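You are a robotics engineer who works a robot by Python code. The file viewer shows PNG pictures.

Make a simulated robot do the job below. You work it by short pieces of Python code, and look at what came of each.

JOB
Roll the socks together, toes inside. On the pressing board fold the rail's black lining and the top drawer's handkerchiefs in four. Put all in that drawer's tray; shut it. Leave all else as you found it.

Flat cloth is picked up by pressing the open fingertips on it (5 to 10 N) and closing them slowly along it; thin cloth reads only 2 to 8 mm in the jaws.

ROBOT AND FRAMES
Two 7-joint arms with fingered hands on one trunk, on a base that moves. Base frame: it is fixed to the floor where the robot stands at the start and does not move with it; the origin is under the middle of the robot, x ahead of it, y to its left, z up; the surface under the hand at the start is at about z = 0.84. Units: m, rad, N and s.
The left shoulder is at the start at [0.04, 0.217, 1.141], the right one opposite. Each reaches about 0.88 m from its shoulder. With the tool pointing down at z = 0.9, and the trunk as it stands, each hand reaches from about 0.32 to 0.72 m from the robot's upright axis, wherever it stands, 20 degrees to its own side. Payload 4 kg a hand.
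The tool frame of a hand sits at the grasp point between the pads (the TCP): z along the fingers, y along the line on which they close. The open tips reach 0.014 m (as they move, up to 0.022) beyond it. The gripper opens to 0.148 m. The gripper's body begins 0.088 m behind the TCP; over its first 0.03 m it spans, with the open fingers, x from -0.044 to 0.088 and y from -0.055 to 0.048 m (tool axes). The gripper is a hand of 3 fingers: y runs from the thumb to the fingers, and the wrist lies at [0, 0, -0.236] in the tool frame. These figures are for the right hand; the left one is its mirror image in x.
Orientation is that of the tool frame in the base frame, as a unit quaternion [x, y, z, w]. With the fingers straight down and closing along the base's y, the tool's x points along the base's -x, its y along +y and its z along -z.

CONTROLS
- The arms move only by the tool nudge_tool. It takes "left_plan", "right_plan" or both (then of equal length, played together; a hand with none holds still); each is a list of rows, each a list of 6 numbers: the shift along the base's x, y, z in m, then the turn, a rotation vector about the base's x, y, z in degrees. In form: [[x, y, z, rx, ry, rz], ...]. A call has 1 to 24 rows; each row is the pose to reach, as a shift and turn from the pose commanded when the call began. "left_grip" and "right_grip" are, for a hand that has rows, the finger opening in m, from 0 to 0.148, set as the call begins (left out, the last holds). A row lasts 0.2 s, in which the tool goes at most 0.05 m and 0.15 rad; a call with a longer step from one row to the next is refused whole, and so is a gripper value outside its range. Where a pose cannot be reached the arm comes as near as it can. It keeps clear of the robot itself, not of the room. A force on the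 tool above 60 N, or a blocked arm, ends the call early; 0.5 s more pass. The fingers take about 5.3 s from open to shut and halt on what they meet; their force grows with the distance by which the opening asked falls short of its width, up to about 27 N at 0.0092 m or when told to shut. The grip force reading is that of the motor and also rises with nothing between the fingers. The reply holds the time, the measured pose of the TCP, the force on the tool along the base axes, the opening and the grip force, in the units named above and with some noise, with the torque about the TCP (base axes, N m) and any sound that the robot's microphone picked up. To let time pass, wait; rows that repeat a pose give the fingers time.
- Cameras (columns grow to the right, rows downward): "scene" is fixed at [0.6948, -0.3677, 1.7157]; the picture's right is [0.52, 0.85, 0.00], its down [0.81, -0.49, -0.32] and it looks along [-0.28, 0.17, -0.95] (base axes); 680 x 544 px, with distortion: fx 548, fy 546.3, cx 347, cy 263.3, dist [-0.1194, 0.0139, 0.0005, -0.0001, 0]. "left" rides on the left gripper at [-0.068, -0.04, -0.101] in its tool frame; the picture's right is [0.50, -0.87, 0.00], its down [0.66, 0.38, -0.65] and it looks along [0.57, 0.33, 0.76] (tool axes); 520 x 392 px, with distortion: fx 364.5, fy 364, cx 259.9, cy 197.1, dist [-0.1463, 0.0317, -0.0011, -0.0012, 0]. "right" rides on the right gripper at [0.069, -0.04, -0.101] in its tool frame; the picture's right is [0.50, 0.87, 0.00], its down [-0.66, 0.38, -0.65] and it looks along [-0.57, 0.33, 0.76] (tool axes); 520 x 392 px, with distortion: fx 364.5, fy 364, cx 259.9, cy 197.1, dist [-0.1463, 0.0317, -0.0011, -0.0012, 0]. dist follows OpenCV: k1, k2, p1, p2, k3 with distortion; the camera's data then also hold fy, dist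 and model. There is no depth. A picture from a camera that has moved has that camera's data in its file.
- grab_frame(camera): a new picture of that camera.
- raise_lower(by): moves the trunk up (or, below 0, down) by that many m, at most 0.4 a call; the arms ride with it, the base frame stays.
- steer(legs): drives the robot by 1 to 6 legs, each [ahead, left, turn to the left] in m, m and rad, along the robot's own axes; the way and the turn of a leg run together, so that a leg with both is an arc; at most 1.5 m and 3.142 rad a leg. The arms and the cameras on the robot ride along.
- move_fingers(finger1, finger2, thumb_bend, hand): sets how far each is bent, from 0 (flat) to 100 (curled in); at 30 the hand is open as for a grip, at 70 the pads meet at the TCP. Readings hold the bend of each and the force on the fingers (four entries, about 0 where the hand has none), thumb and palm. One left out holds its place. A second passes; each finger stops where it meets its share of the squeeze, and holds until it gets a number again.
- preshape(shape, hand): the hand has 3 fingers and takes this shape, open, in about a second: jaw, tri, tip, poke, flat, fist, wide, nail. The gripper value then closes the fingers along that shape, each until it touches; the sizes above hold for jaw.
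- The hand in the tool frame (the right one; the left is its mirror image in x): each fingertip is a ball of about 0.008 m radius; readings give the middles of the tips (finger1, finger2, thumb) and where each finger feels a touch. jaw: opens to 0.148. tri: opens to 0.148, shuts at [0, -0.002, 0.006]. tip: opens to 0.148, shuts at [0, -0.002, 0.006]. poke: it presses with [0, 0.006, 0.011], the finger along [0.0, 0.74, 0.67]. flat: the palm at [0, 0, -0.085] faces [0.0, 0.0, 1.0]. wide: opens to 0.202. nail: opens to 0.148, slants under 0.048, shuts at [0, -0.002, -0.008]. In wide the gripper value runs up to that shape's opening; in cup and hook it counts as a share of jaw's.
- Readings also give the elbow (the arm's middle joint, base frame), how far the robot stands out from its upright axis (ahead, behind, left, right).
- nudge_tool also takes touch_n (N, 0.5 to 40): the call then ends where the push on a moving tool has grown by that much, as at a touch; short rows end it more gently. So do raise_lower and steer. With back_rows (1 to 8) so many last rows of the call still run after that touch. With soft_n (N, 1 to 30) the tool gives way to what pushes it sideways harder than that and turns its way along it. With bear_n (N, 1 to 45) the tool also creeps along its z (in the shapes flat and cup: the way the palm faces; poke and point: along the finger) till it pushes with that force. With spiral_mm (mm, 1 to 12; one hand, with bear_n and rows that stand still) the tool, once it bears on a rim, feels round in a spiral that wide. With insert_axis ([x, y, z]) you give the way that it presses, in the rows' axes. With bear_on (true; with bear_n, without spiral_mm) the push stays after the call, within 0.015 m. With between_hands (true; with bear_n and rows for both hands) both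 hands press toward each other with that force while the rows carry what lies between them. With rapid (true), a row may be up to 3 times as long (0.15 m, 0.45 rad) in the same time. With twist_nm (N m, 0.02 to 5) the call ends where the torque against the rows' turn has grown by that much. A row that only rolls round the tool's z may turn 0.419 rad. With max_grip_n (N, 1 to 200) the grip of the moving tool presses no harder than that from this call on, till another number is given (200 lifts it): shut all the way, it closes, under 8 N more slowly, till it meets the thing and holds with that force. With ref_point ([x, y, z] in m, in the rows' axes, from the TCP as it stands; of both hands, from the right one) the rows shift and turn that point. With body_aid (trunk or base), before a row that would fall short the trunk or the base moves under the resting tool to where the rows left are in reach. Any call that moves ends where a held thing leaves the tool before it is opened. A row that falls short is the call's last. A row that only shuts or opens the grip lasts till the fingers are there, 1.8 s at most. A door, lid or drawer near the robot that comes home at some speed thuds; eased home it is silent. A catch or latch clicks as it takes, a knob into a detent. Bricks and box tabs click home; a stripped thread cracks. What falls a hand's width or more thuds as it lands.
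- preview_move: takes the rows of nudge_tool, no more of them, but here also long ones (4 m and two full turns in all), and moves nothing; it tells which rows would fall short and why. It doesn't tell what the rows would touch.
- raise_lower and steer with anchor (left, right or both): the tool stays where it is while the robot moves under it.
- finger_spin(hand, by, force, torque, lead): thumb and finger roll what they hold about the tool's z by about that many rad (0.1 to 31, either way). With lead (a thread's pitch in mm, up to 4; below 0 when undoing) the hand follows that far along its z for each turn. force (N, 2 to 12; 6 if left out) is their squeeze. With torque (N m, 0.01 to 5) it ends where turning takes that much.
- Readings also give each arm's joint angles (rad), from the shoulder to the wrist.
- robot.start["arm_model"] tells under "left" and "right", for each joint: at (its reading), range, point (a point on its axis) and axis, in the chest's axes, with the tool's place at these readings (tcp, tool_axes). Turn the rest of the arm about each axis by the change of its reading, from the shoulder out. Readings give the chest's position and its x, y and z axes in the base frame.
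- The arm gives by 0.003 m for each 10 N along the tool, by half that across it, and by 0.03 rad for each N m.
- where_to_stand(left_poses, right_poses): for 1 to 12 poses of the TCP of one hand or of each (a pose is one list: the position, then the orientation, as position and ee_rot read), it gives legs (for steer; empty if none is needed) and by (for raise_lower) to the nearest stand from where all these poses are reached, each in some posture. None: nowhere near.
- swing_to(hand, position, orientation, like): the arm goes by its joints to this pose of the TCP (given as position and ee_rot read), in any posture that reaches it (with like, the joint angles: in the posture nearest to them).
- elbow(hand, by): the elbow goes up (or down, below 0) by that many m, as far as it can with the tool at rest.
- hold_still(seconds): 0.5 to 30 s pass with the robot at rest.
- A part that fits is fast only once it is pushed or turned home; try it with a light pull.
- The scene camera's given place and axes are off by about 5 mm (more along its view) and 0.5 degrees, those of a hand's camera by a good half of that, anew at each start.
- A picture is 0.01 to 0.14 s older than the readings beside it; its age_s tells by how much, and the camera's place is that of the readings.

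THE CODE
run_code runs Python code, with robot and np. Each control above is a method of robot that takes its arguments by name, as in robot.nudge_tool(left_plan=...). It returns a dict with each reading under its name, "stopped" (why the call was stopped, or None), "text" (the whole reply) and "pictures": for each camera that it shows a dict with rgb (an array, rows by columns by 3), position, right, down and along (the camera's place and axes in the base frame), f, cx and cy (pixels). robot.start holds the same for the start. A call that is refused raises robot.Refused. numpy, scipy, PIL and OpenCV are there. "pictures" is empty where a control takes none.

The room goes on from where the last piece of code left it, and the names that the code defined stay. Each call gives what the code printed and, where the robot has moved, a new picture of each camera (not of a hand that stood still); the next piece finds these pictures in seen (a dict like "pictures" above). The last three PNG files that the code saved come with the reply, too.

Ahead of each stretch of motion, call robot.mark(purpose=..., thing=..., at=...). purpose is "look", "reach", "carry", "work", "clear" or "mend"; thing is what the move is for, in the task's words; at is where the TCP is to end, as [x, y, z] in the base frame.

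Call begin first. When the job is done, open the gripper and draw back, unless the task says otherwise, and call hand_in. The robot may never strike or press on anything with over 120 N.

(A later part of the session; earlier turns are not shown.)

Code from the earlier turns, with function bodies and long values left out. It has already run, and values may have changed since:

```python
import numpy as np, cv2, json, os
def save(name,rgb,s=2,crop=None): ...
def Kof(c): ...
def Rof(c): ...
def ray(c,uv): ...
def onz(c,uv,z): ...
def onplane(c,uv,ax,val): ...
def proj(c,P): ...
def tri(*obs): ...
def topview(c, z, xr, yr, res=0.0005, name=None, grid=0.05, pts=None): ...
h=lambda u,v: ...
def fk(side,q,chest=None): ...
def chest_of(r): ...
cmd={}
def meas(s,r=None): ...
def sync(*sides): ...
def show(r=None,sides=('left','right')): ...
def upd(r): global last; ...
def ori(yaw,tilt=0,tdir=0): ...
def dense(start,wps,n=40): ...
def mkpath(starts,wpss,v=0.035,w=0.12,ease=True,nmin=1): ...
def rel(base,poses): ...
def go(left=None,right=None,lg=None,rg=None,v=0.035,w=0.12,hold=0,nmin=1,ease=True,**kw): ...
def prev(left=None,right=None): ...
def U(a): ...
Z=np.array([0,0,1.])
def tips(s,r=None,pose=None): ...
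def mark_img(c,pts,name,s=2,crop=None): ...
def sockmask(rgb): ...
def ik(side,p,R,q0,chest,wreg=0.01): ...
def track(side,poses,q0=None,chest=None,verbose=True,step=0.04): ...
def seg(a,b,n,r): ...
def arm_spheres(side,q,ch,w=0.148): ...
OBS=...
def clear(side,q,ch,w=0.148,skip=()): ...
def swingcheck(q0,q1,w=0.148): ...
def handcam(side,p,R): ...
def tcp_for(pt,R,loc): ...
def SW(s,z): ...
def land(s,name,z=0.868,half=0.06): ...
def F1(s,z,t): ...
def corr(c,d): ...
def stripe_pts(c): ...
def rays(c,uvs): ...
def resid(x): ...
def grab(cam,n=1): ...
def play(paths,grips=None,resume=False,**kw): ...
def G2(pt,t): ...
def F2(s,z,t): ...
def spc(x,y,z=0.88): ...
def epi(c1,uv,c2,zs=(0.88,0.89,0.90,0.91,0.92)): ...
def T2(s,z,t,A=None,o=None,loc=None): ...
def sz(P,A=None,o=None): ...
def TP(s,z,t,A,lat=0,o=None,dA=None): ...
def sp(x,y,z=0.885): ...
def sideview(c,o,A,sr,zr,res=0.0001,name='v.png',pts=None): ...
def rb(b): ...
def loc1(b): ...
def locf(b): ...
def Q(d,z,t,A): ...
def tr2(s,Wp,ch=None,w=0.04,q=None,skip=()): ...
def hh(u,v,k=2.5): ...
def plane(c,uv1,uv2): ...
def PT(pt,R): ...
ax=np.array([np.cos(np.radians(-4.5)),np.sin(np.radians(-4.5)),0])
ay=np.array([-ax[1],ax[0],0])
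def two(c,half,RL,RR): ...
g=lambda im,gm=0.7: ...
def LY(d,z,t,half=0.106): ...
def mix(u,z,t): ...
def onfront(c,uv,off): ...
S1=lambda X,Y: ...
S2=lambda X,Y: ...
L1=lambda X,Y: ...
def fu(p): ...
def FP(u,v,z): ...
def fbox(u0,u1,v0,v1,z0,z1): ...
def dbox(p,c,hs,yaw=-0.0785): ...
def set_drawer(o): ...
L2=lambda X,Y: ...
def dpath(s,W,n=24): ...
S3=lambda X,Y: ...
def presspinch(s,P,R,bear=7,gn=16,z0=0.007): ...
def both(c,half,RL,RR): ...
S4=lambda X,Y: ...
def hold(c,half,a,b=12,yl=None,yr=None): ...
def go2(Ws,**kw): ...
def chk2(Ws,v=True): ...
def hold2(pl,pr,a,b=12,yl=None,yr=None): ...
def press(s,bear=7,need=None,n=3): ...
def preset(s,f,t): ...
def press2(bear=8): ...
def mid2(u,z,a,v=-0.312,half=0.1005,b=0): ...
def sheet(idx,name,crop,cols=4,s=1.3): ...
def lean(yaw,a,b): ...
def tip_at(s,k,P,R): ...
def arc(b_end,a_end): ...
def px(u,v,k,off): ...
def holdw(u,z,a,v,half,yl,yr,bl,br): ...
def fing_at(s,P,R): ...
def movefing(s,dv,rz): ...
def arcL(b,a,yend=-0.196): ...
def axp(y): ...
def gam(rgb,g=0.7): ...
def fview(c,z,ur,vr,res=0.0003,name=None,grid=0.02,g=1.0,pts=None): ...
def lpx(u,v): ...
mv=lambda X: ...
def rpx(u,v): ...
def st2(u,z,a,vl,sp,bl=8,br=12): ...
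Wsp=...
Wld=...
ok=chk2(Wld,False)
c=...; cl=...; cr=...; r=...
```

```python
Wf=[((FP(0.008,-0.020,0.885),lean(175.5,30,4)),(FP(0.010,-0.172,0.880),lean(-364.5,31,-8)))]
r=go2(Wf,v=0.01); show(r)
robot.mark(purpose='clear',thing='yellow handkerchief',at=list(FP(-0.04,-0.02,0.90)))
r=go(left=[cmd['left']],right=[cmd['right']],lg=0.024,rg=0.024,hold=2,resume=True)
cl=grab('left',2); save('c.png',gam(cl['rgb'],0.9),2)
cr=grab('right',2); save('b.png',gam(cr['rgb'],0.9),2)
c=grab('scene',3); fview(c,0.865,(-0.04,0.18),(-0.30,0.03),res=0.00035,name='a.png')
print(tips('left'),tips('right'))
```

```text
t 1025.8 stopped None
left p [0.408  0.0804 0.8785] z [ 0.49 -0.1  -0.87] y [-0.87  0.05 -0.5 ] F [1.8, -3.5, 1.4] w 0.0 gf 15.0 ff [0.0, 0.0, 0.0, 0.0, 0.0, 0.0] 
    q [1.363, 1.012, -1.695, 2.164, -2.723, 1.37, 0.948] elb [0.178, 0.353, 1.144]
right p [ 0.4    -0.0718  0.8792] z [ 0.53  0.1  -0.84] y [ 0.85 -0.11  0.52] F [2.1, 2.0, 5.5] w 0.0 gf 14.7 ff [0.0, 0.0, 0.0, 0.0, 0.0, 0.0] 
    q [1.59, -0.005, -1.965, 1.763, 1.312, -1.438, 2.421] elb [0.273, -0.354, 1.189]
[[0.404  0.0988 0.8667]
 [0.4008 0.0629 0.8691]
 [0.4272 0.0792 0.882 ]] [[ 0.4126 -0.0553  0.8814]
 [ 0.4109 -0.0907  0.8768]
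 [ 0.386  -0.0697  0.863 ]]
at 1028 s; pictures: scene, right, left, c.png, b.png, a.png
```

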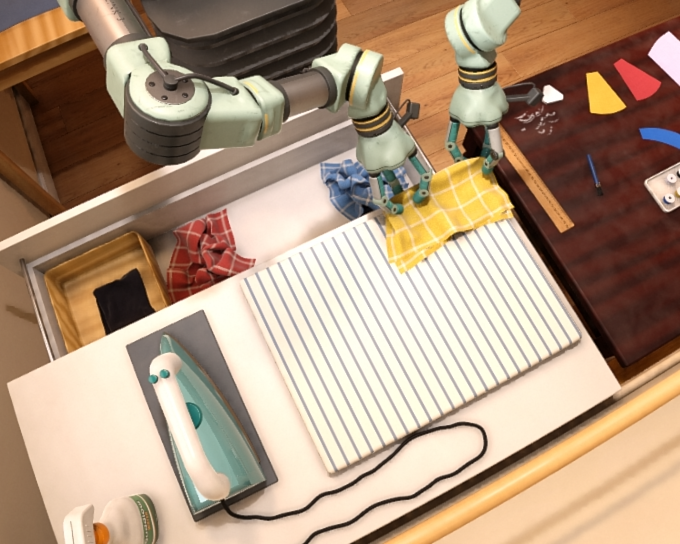

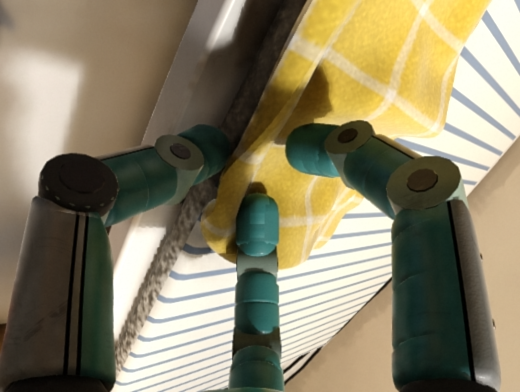

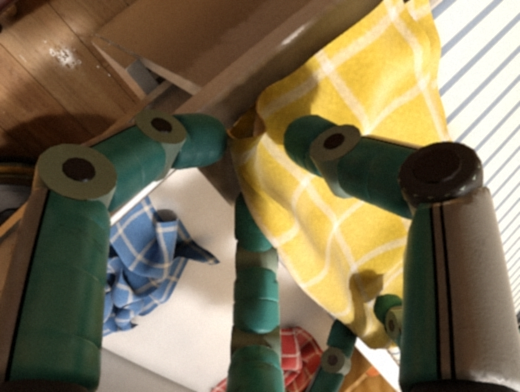

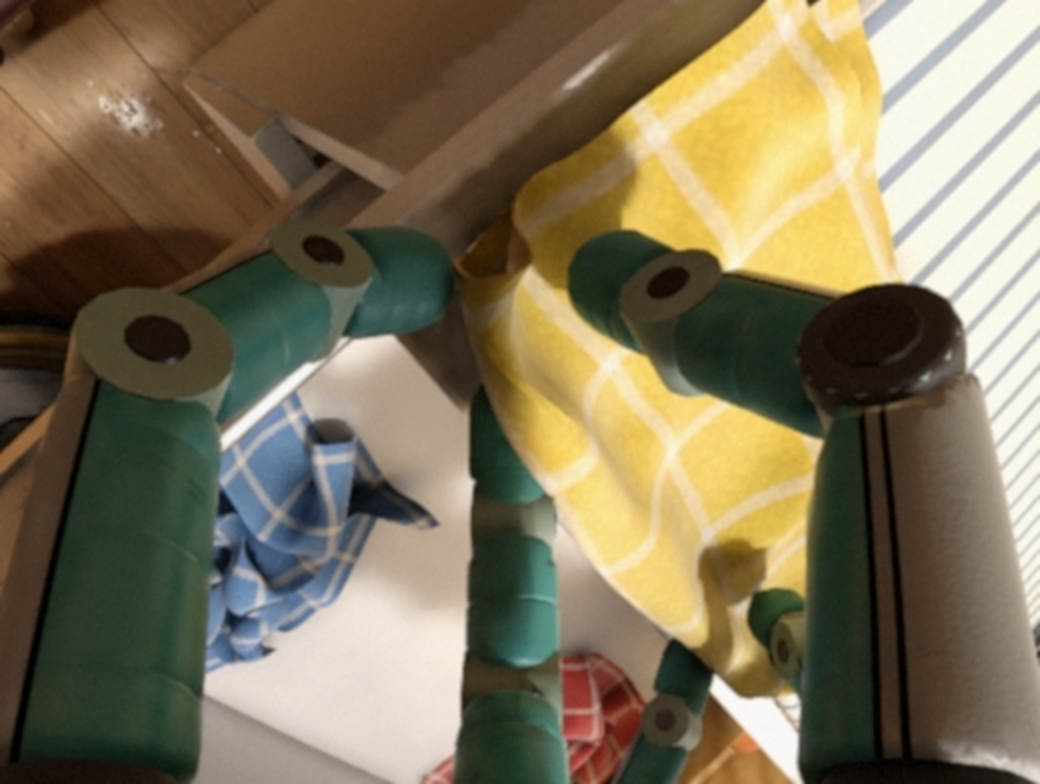

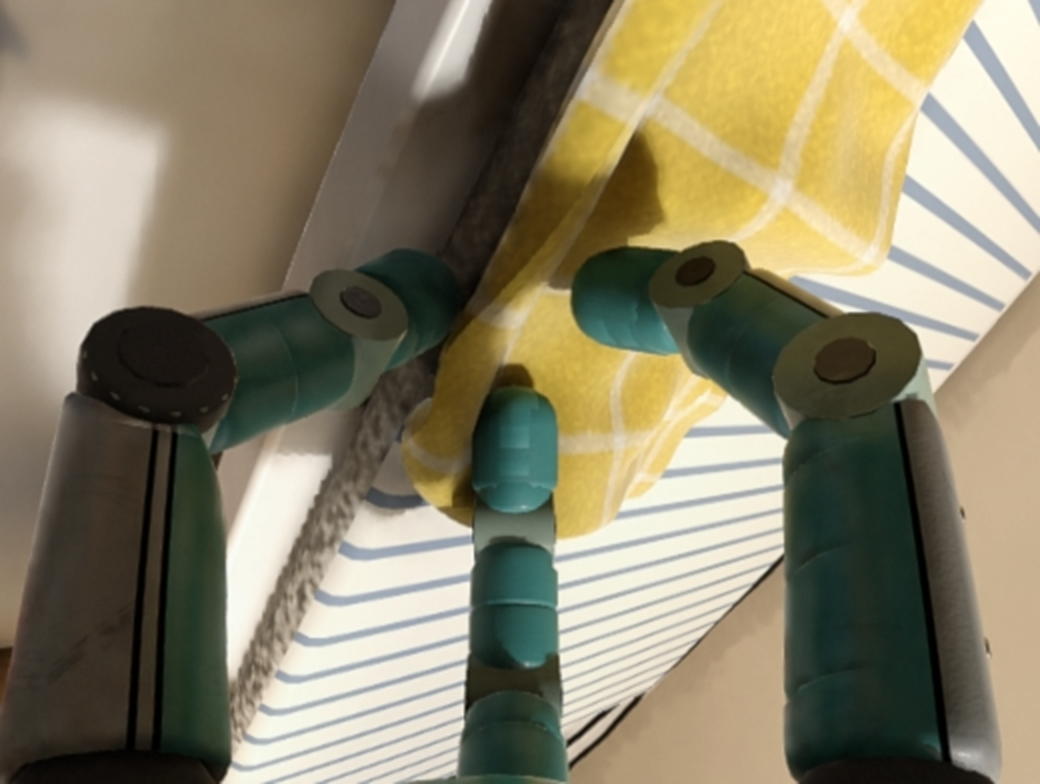

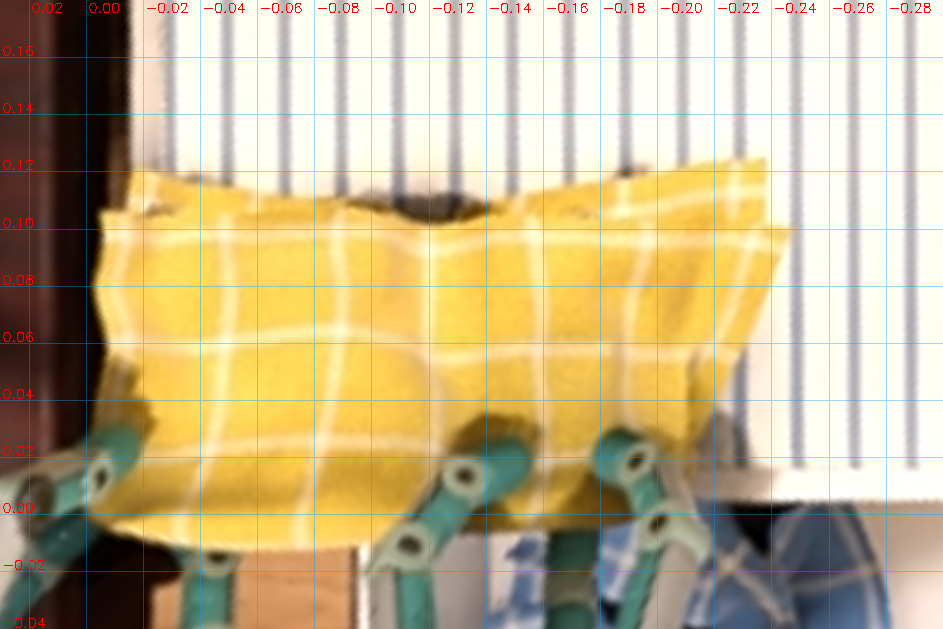

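```python
pl,Rl=cmd['left']; pr,Rr=cmd['right']
WL=[(pl-ax*0.02+Z*0.008,Rl),(pl-ax*0.03+Z*0.04+ay*0.01,lean(190,25,8)),(FP(0.02,0.0,0.945),lean(228,12,22)),(FP(0.056,-0.012,0.93),lean(265.5,0,34))]
WR=[(pr-ax*0.02+Z*0.008,Rr),(pr-ax*0.035+Z*0.03,Rr),(FP(-0.03,-0.23,0.935),lean(-364.5,28,-10)),(FP(-0.03,-0.29,0.95),lean(-364.5,25,-10))]
prev(left=WL,right=WR); tr2('left',WL,w=0.024)
r=go(left=WL,right=WR,v=0.025,w=0.13,resume=True); show(r)
cl=grab('left',3); save('c.png',gam(cl['rgb'],0.9),2)
cr=grab('right',2); save('b.png',gam(cr['rgb'],0.9),2)
c=grab('scene',3); fview(c,0.865,(-0.04,0.18),(-0.30,0.03),res=0.00035,name='a.png')
```

```text
every row is in reach
left fingertips at the last pose, as now bent (base frame): [[0.438, 0.075, 0.924], [0.474, 0.072, 0.924], [0.458, 0.099, 0.907]]
right fingertips at the last pose, as now bent (base frame): [[0.362, -0.17, 0.95], [0.361, -0.205, 0.943], [0.335, -0.184, 0.934]]
[0.39 0.08 0.89] err 0.000 0.0 q [ 1.38  1.04 -1.7   2.24 -2.73  1.42  0.96] elb [0.17 0.36 1.15] wr [0.27 0.11 1.1 ]
       [('board', 0.029), ('top', 0.035), ('dleft', 0.117)]
[0.38 0.09 0.92] err 0.000 0.0 q [ 1.41  1.11 -1.58  2.22 -2.47  1.41  1.05] elb [0.15 0.38 1.16] wr [0.28 0.13 1.14]
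       [('board', 0.061), ('top', 0.069), ('dleft', 0.152)]
[0.42 0.1  0.94] err 0.000 0.0 q [ 1.36  1.06 -1.38  1.8  -1.92  1.41  1.21] elb [0.17 0.37 1.15] wr [0.38 0.19 1.16]
       [('board', 0.069), ('top', 0.085), ('dleft', 0.173)]
[0.46 0.08 0.93] err 0.000 0.0 q [ 1.31  0.89 -1.33  1.33 -1.66  1.59  1.46] elb [0.21 0.32 1.13] wr [0.47 0.22 1.13]
       [('board', 0.048), ('top', 0.064), ('dleft', 0.158)]
t 1031.5 stopped None
left p [0.4564 0.0851 0.9227] z [-0.05 -0.56 -0.83] y [-0.06 -0.83  0.56] F [1.0, 0.1, 1.1] w 0.0245 gf 0.0 ff [0.0, 0.0, 0.1, 0.1, 0.0, 0.0] 
    q [1.307, 0.901, -1.353, 1.346, -1.637, 1.56, 1.459] elb [0.205, 0.325, 1.134]
right p [ 0.3499 -0.1868  0.9483] z [ 0.43  0.14 -0.89] y [ 0.9  -0.11  0.42] F [0.9, -1.0, 1.6] w 0.0252 gf 0.0 ff [0.1, 0.0, 0.0, 0.0, 0.1, 0.0] 
    q [1.763, 0.363, -1.915, 2.166, 1.468, -1.415, 2.349] elb [0.244, -0.485, 1.25]
at 1031 s; pictures: scene, right, left, c.png, b.png, a.png
```

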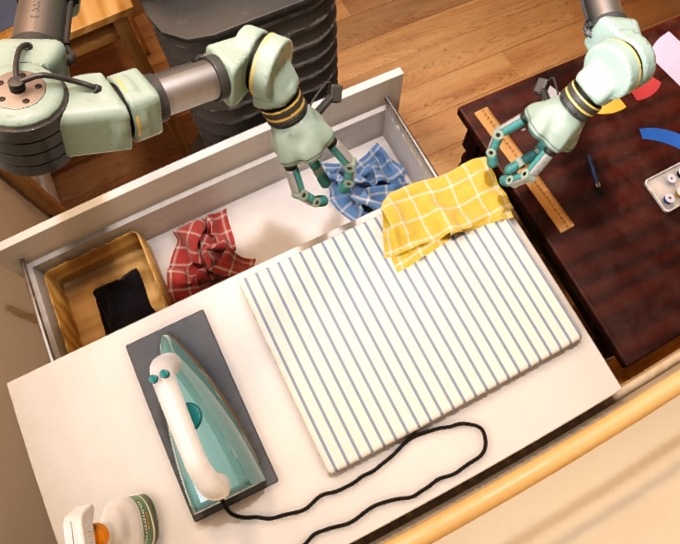

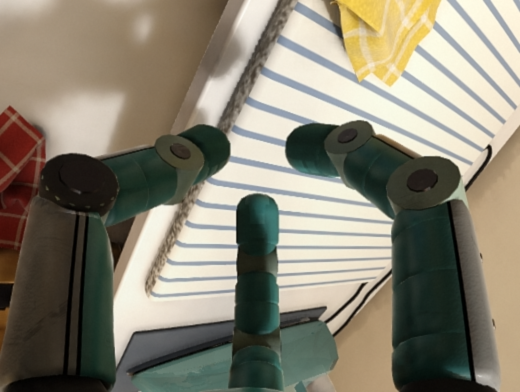

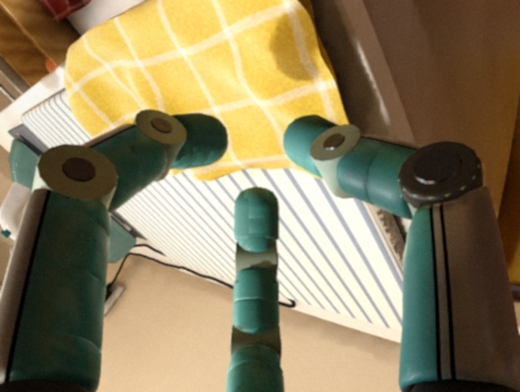

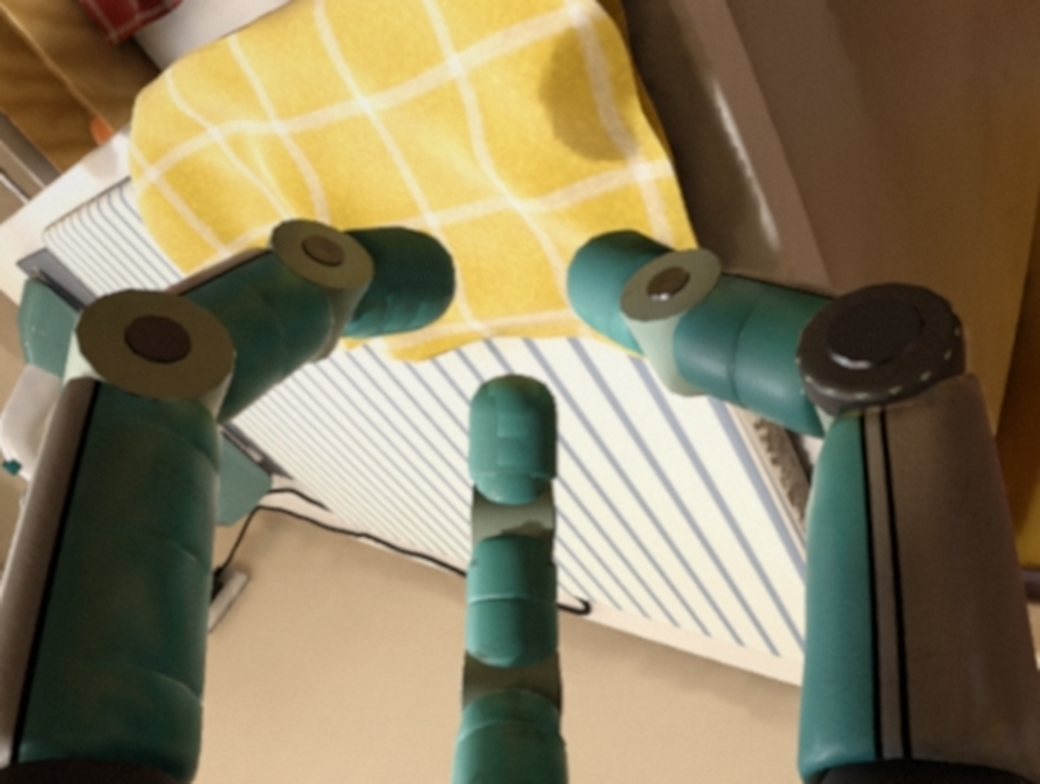

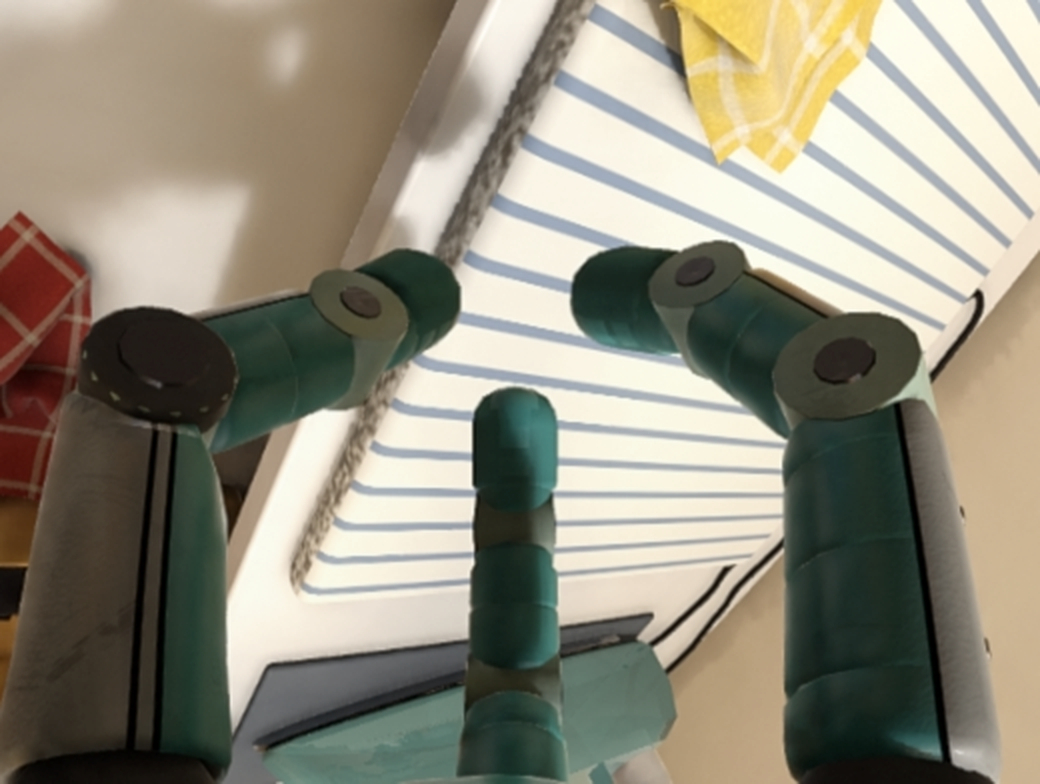

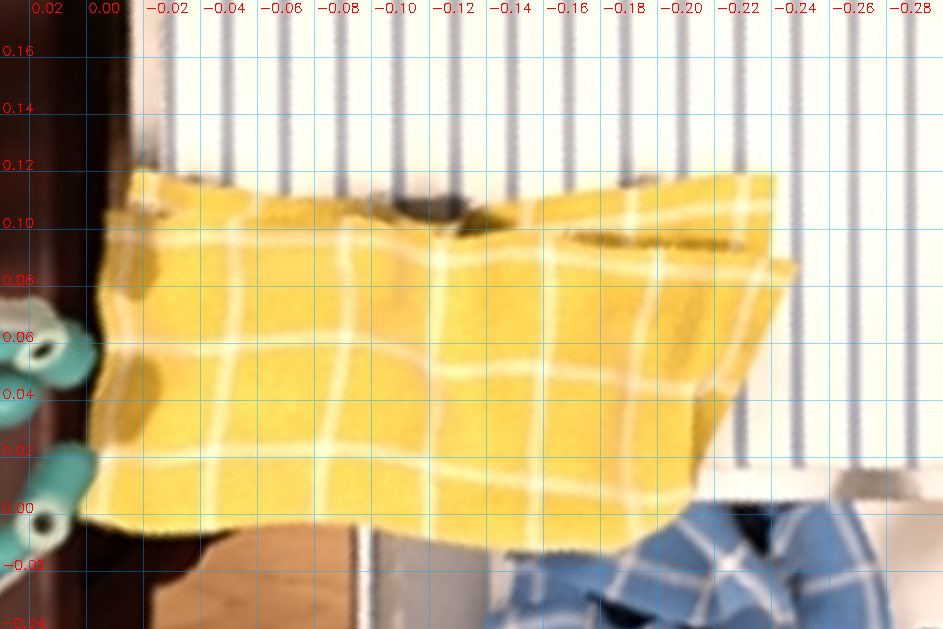

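```python
RT=lean(-364.5,16,-4)
PT,_=tip_at('right',2,FP(0.062,-0.200,0.871),RT)
robot.mark(purpose='reach',thing='yellow handkerchief',at=list(PT))
r=go(right=[(FP(0.02,-0.24,0.935),lean(-364.5,20,-6)),(PT+Z*0.035,RT)],v=0.028,resume=True)
cr=grab('right',3); save('b.png',gam(cr['rgb'],1.1),2)
fview(cr,0.866,(-0.04,0.16),(-0.30,-0.10),res=0.00025,name='a.png',pts=tips('right'),g=1.1)
```

```text
at 1033 s; pictures: scene, right, b.png, a.png
```

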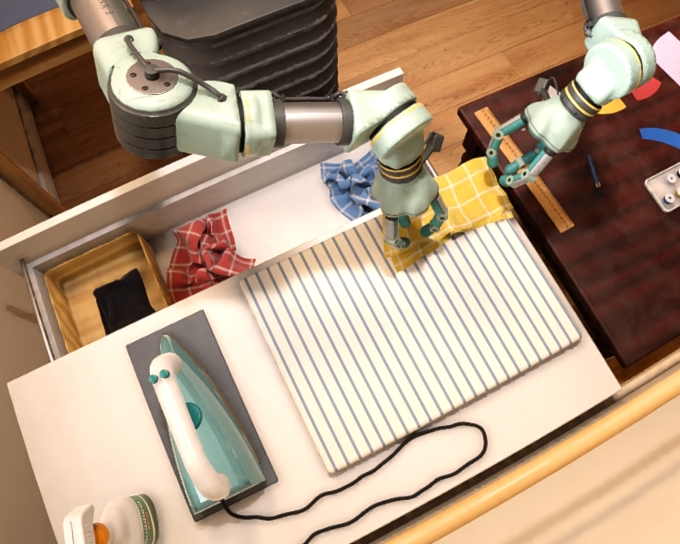

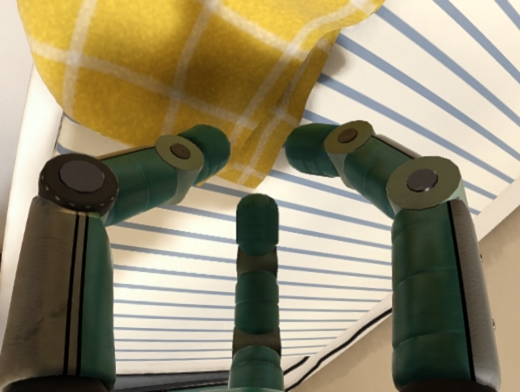

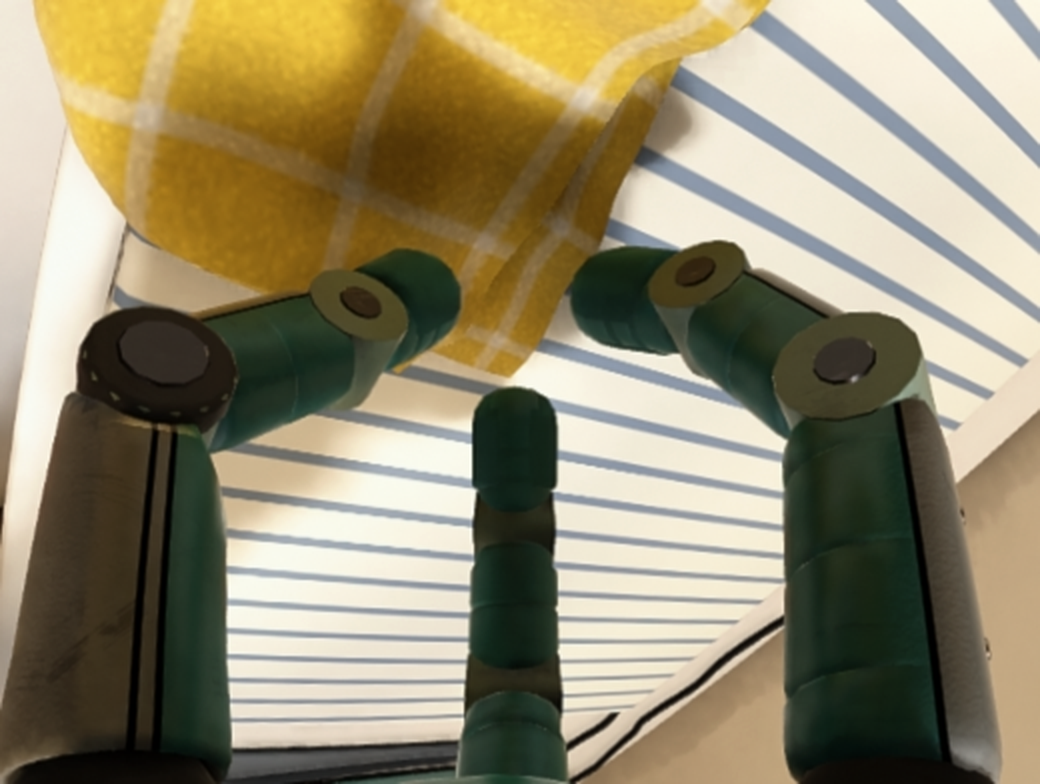

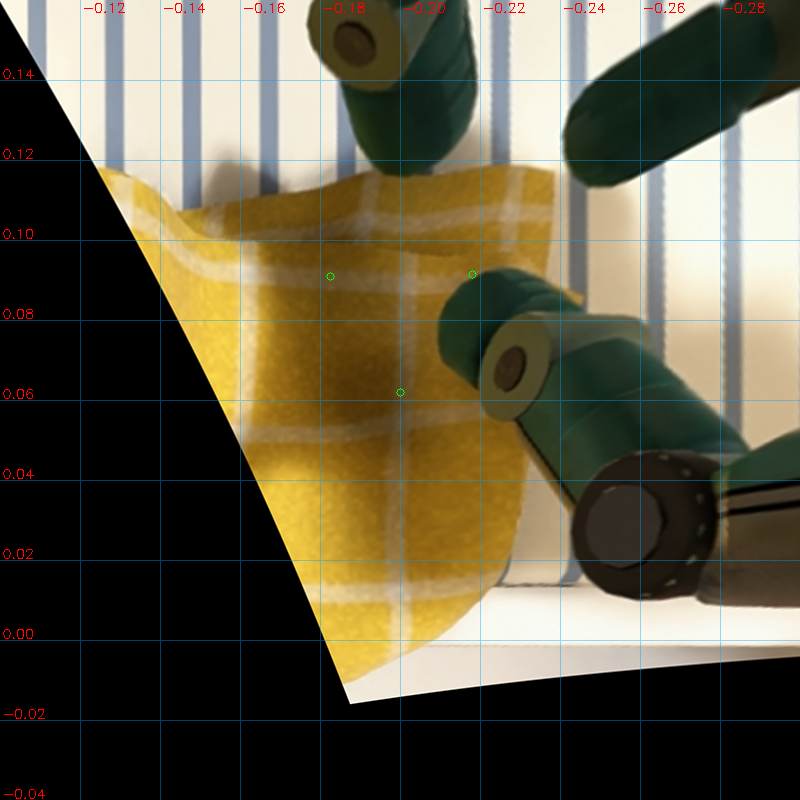

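```python
robot.mark(purpose='work',thing='yellow handkerchief',at=list(PT+ax*0.024))
r=go(right=[(PT+Z*0.008,RT)],v=0.02,resume=True)
r=go(right=[(PT-Z*0.004,RT)],v=0.012,touch_n=4,resume=True)
r=press('right',7)
p,R=cmd['right']
r=go(right=[(p+ax*0.027-ay*0.002,R)],v=0.008,bear_n=7,resume=True); show(r,('right',)); print(fu(tips('right')[2]))
p,R=cmd['right']
W=[(p+Z*0.025,R),(FP(0.06,-0.24,0.925),lean(-330,10,-8)),(FP(0.035,-0.262,0.92),lean(-290,8,-14))]
robot.mark(purpose='clear',thing='yellow handkerchief',at=list(W[-1][0]))
r=go(right=W,v=0.028,w=0.14,resume=True)
cr=grab('right',3); save('b.png',gam(cr['rgb'],1.1),2)
c=grab('scene',3); fview(c,0.865,(-0.04,0.18),(-0.30,0.03),res=0.00035,name='a.png')
```

```text
STOP: stopped in row 2 (right hand): the force on the tool changed by as much as was asked; the commanded pose now lies on the row's line, as far along as the tool got
t 1038.1 stopped None
right p [ 0.4925 -0.1099  0.8835] z [ 0.28  0.05 -0.96] y [ 0.96 -0.09  0.27] F [-0.4, -0.9, 2.6] w 0.0252 gf 0.1 ff [0.0, 0.0, 0.0, 0.1, 0.0, 0.0] 
    q [1.557, -0.012, -1.84, 1.182, 1.791, -1.361, 1.651] elb [0.273, -0.35, 1.18]
[ 0.0883 -0.2019  0.8721]
at 1041 s; pictures: scene, right, b.png, a.png
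```

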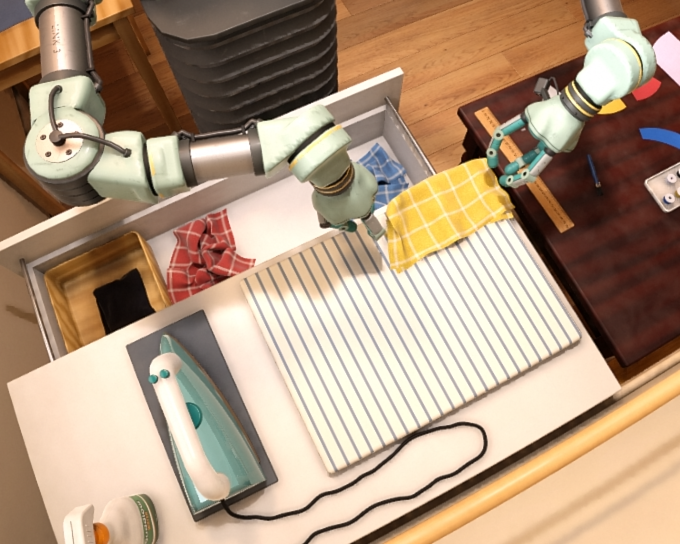

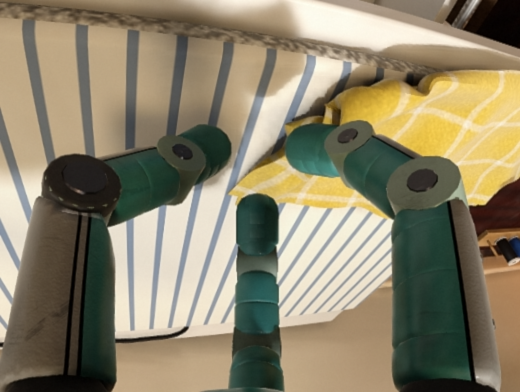

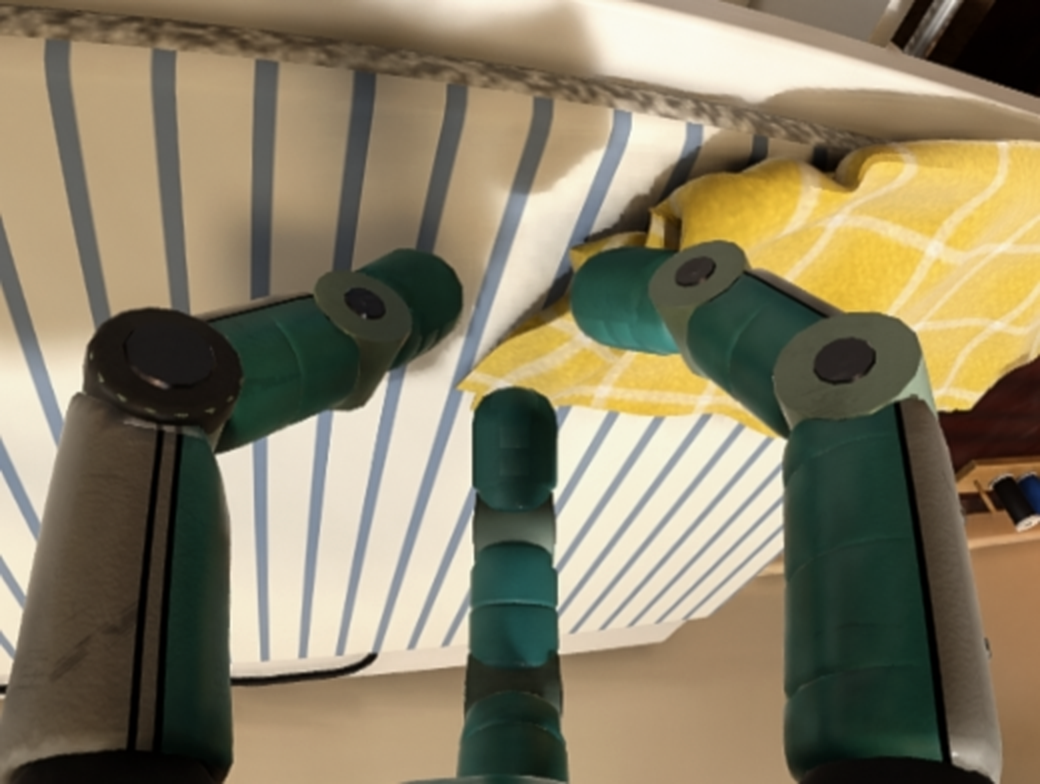

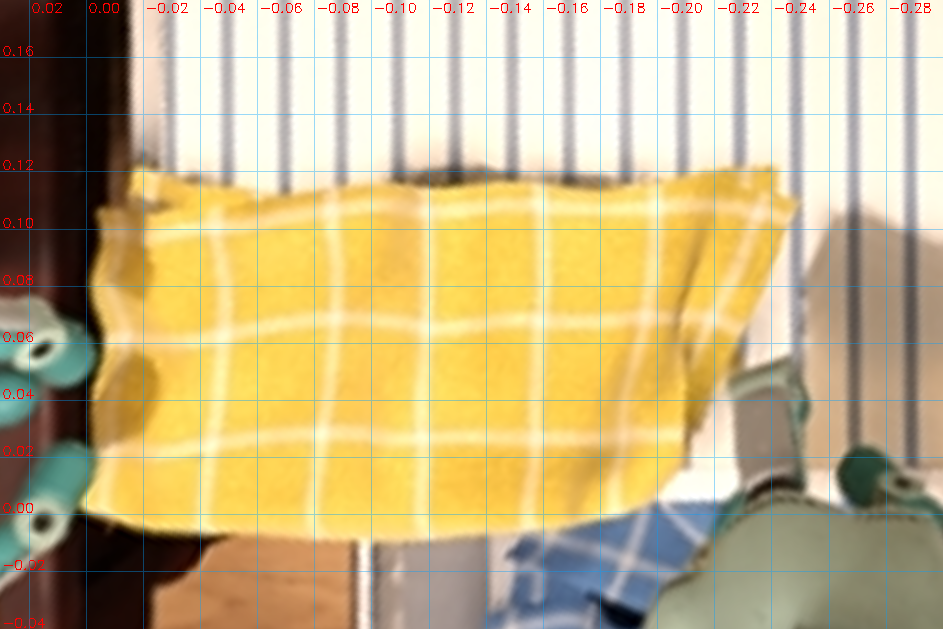

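```python
robot.mark(purpose='reach',thing='yellow handkerchief',at=list(FP(0.05,-0.03,0.875)))
preset('left',67,55)
RA=lean(265.5,0,36)
offL=cmd['left'][0]-meas('left')[0]; print(offL)
PA,_=tip_at('left',2,FP(0.048,0.016,0.862),RA)
r=go(left=[(PA+offL,RA)],v=0.02,hold=1); print([np.round(fu(t),4) for t in tips('left')],r['left_ft_force'])
cl=grab('left',3); save('c.png',gam(cl['rgb'],0.9),2)
```

```text
left [67.0, 67.0, 55.0] [[-0.0116, 0.0065, 0.0065], [0.0122, 0.0075, 0.0066], [-0.0001, -0.0354, 0.0059]]
[ 0.0003 -0.0017  0.0073]
[array([ 0.0364, -0.0179,  0.8866]), array([ 0.0602, -0.0188,  0.8871]), array([0.048 , 0.0162, 0.8624])] [1.0, -0.3, 1.6]
at 1043 s; pictures: scene, left, c.png
```

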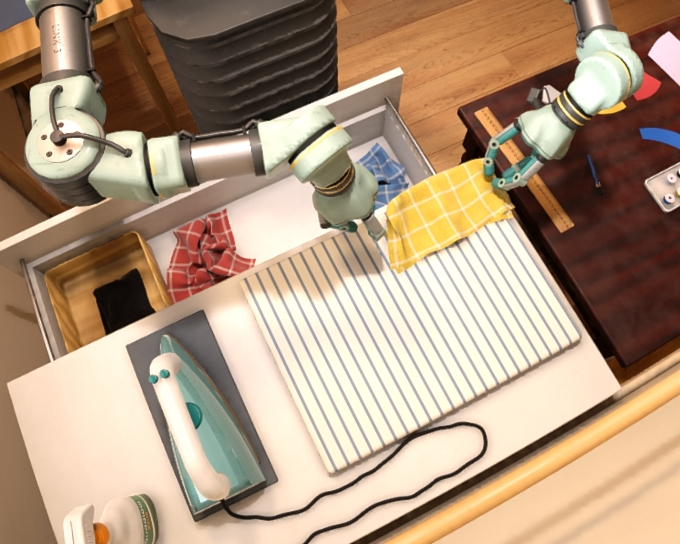

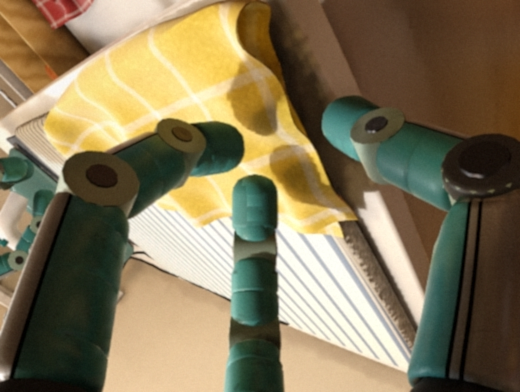

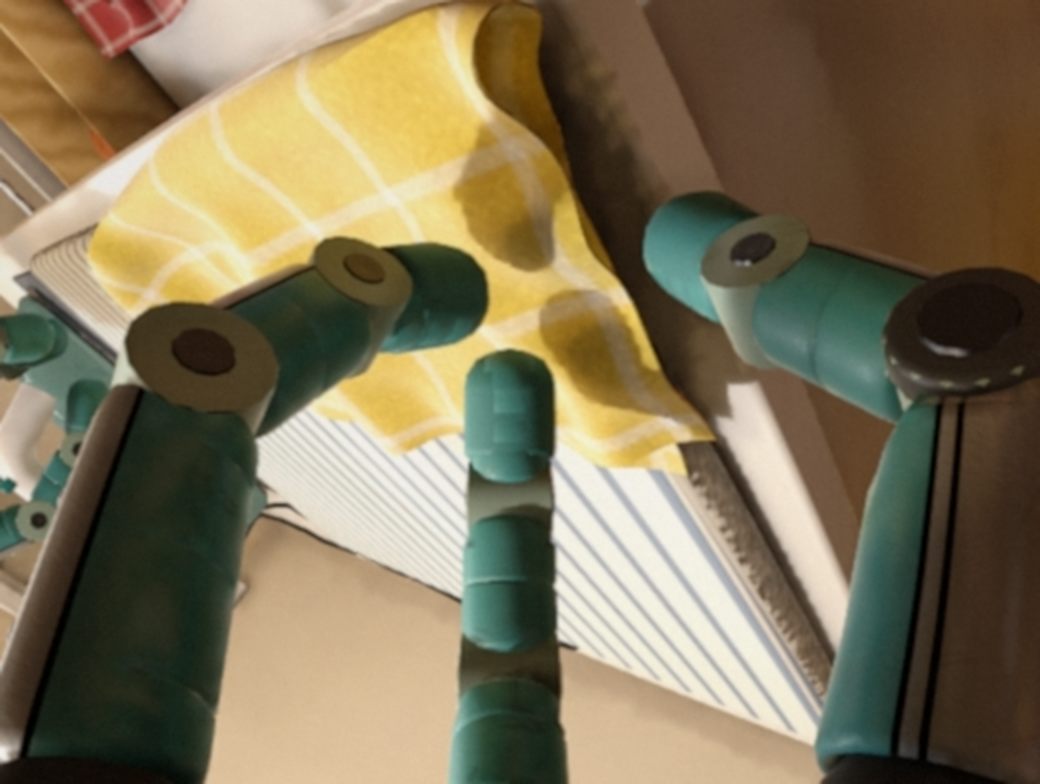

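```python
RA=lean(265.5,0,40)
P1,_=tip_at('left',2,FP(0.050,0.008,0.8515),RA); P2,_=tip_at('left',2,FP(0.050,-0.009,0.8515),RA)
r=go(left=[(P1+offL,RA)],v=0.012)
r=go(left=[(P2+offL,RA)],v=0.005,touch_n=3); print([np.round(fu(t),4) for t in tips('left')],r['left_ft_force'],r['left_finger forces'])
cl=grab('left',3); save('c.png',gam(cl['rgb'],0.9),2)
```

```text
[array([ 0.0386, -0.0413,  0.8777]), array([ 0.0624, -0.0422,  0.8782]), array([ 0.05  , -0.0088,  0.8513])] [0.0, 0.3, 1.2] [0.0, 0.0, 0.1, 0.0, 0.0, 0.1]
at 1045 s; pictures: scene, left, c.png
```

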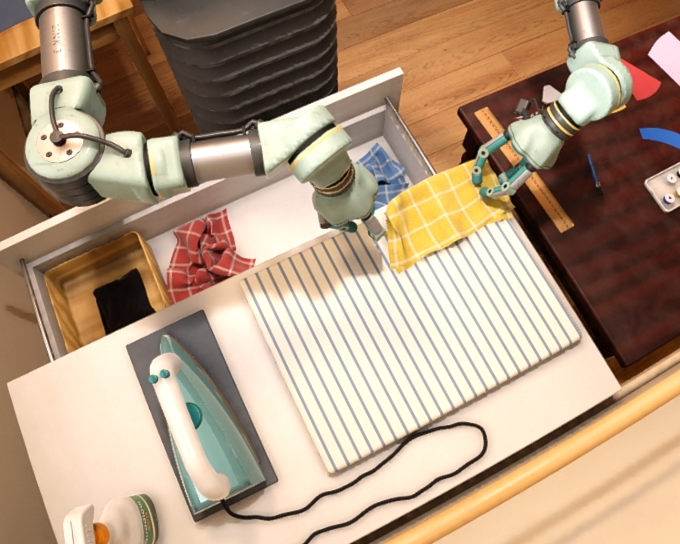

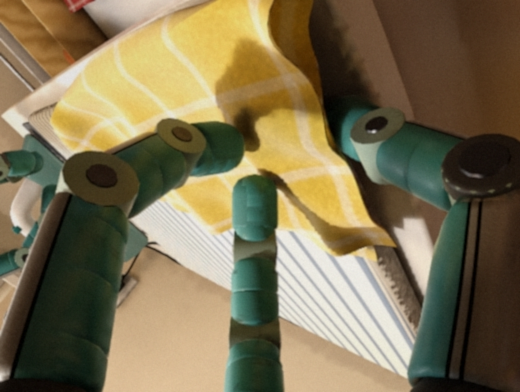

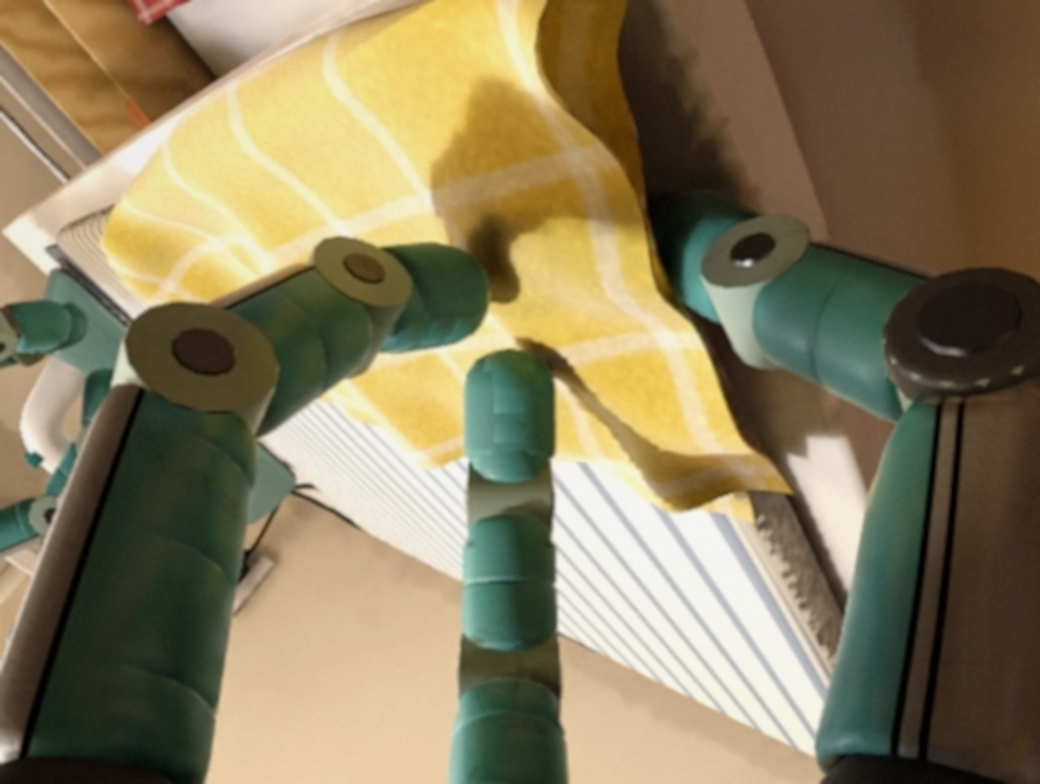

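```python
robot.mark(purpose='work',thing='yellow handkerchief',at=list(FP(0.05,-0.035,0.88)))
P3,_=tip_at('left',2,FP(0.050,-0.0125,0.8515),RA)
r=go(left=[(P3+offL,RA)],v=0.004,touch_n=3); print([np.round(fu(t),4) for t in tips('left')],r['left_ft_force'],r['left_finger forces'])
tv=fu(tips('left')[2])[1]
RB=lean(265.5,0,27)
P4,_=tip_at('left',2,FP(0.050,tv+0.0005,0.864),RB)
r=go(left=[(P4+offL,RB)],v=0.008,w=0.08,hold=1,resume=True); print([np.round(fu(t),4) for t in tips('left')],r['left_ft_force'],r['left_finger forces'])
cl=grab('left',3); save('c.png',gam(cl['rgb'],0.9),2)
```

```text
[array([ 0.0387, -0.045 ,  0.8778]), array([ 0.0625, -0.0459,  0.8783]), array([ 0.0501, -0.0125,  0.8514])] [0.5, 0.7, 1.3] [0.0, 0.0, 0.1, 0.0, 0.0, 0.0]
[array([ 0.0382, -0.0496,  0.8827]), array([ 0.062 , -0.0506,  0.883 ]), array([ 0.0498, -0.0121,  0.8641])] [1.2, -0.4, 0.5] [0.0, 0.0, 0.1, 0.0, 0.1, 0.1]
at 1048 s; pictures: scene, left, c.png
```

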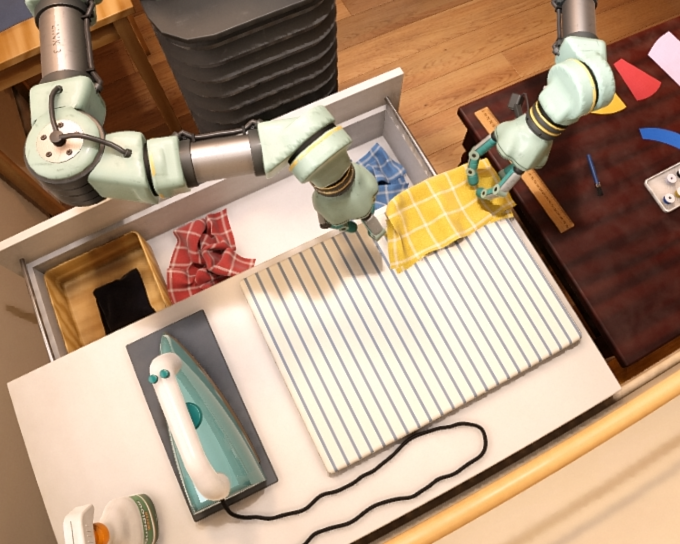

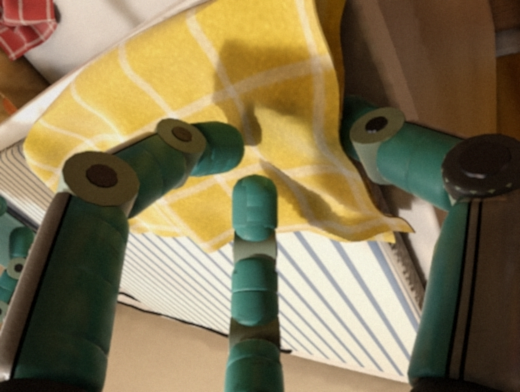

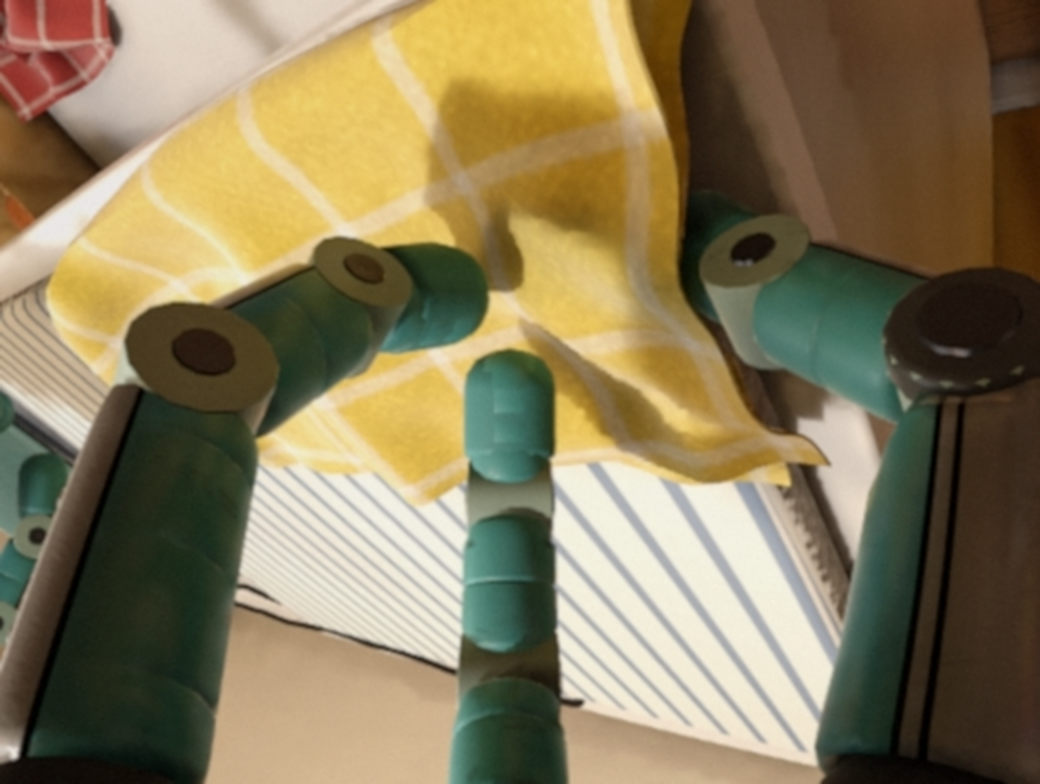

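```python
RC=lean(265.5,0,38)
Pa,_=tip_at('left',2,FP(0.050,-0.0115,0.865),RC)
Pf=FP(0.050,-0.0325,0.876)-RC.apply([0,-0.002,0.006])
print(fu(Pa),fu(Pf))
p0,R0=cmd['left']
path=mkpath({'left':(p0,R0)},{'left':[(Pa+offL,RC)]},v=1,w=1,ease=False,nmin=3)['left']
path+=[(Pa+offL+(Pf-Pa)*k/7,RC) for k in range(0,8)]+[(Pf+offL,RC)]*2
r=play({'left':path},{'left':0},max_grip_n=14); show(r,('left',)); print([np.round(fu(t),4) for t in tips('left')])
cl=grab('left',3); save('c.png',gam(cl['rgb'],0.9),2)
```

```text
[ 0.0501 -0.0358  0.8914] [ 0.05   -0.0304  0.882 ]
t 1050.3 stopped None
left p [0.4497 0.0667 0.883 ] z [-0.05 -0.61 -0.79] y [-0.07 -0.79  0.61] F [1.3, 1.5, 3.6] w 0.009 gf 4.8 ff [0.1, 0.1, 0.0, 0.1, 3.3, 0.0] 
    q [1.196, 0.88, -1.319, 1.335, -1.581, 1.457, 1.442] elb [0.202, 0.32, 1.106]
[array([ 0.0448, -0.0316,  0.8771]), array([ 0.0547, -0.032 ,  0.8763]), array([ 0.0511, -0.016 ,  0.8674])]
at 1050 s; pictures: scene, left, c.png
```

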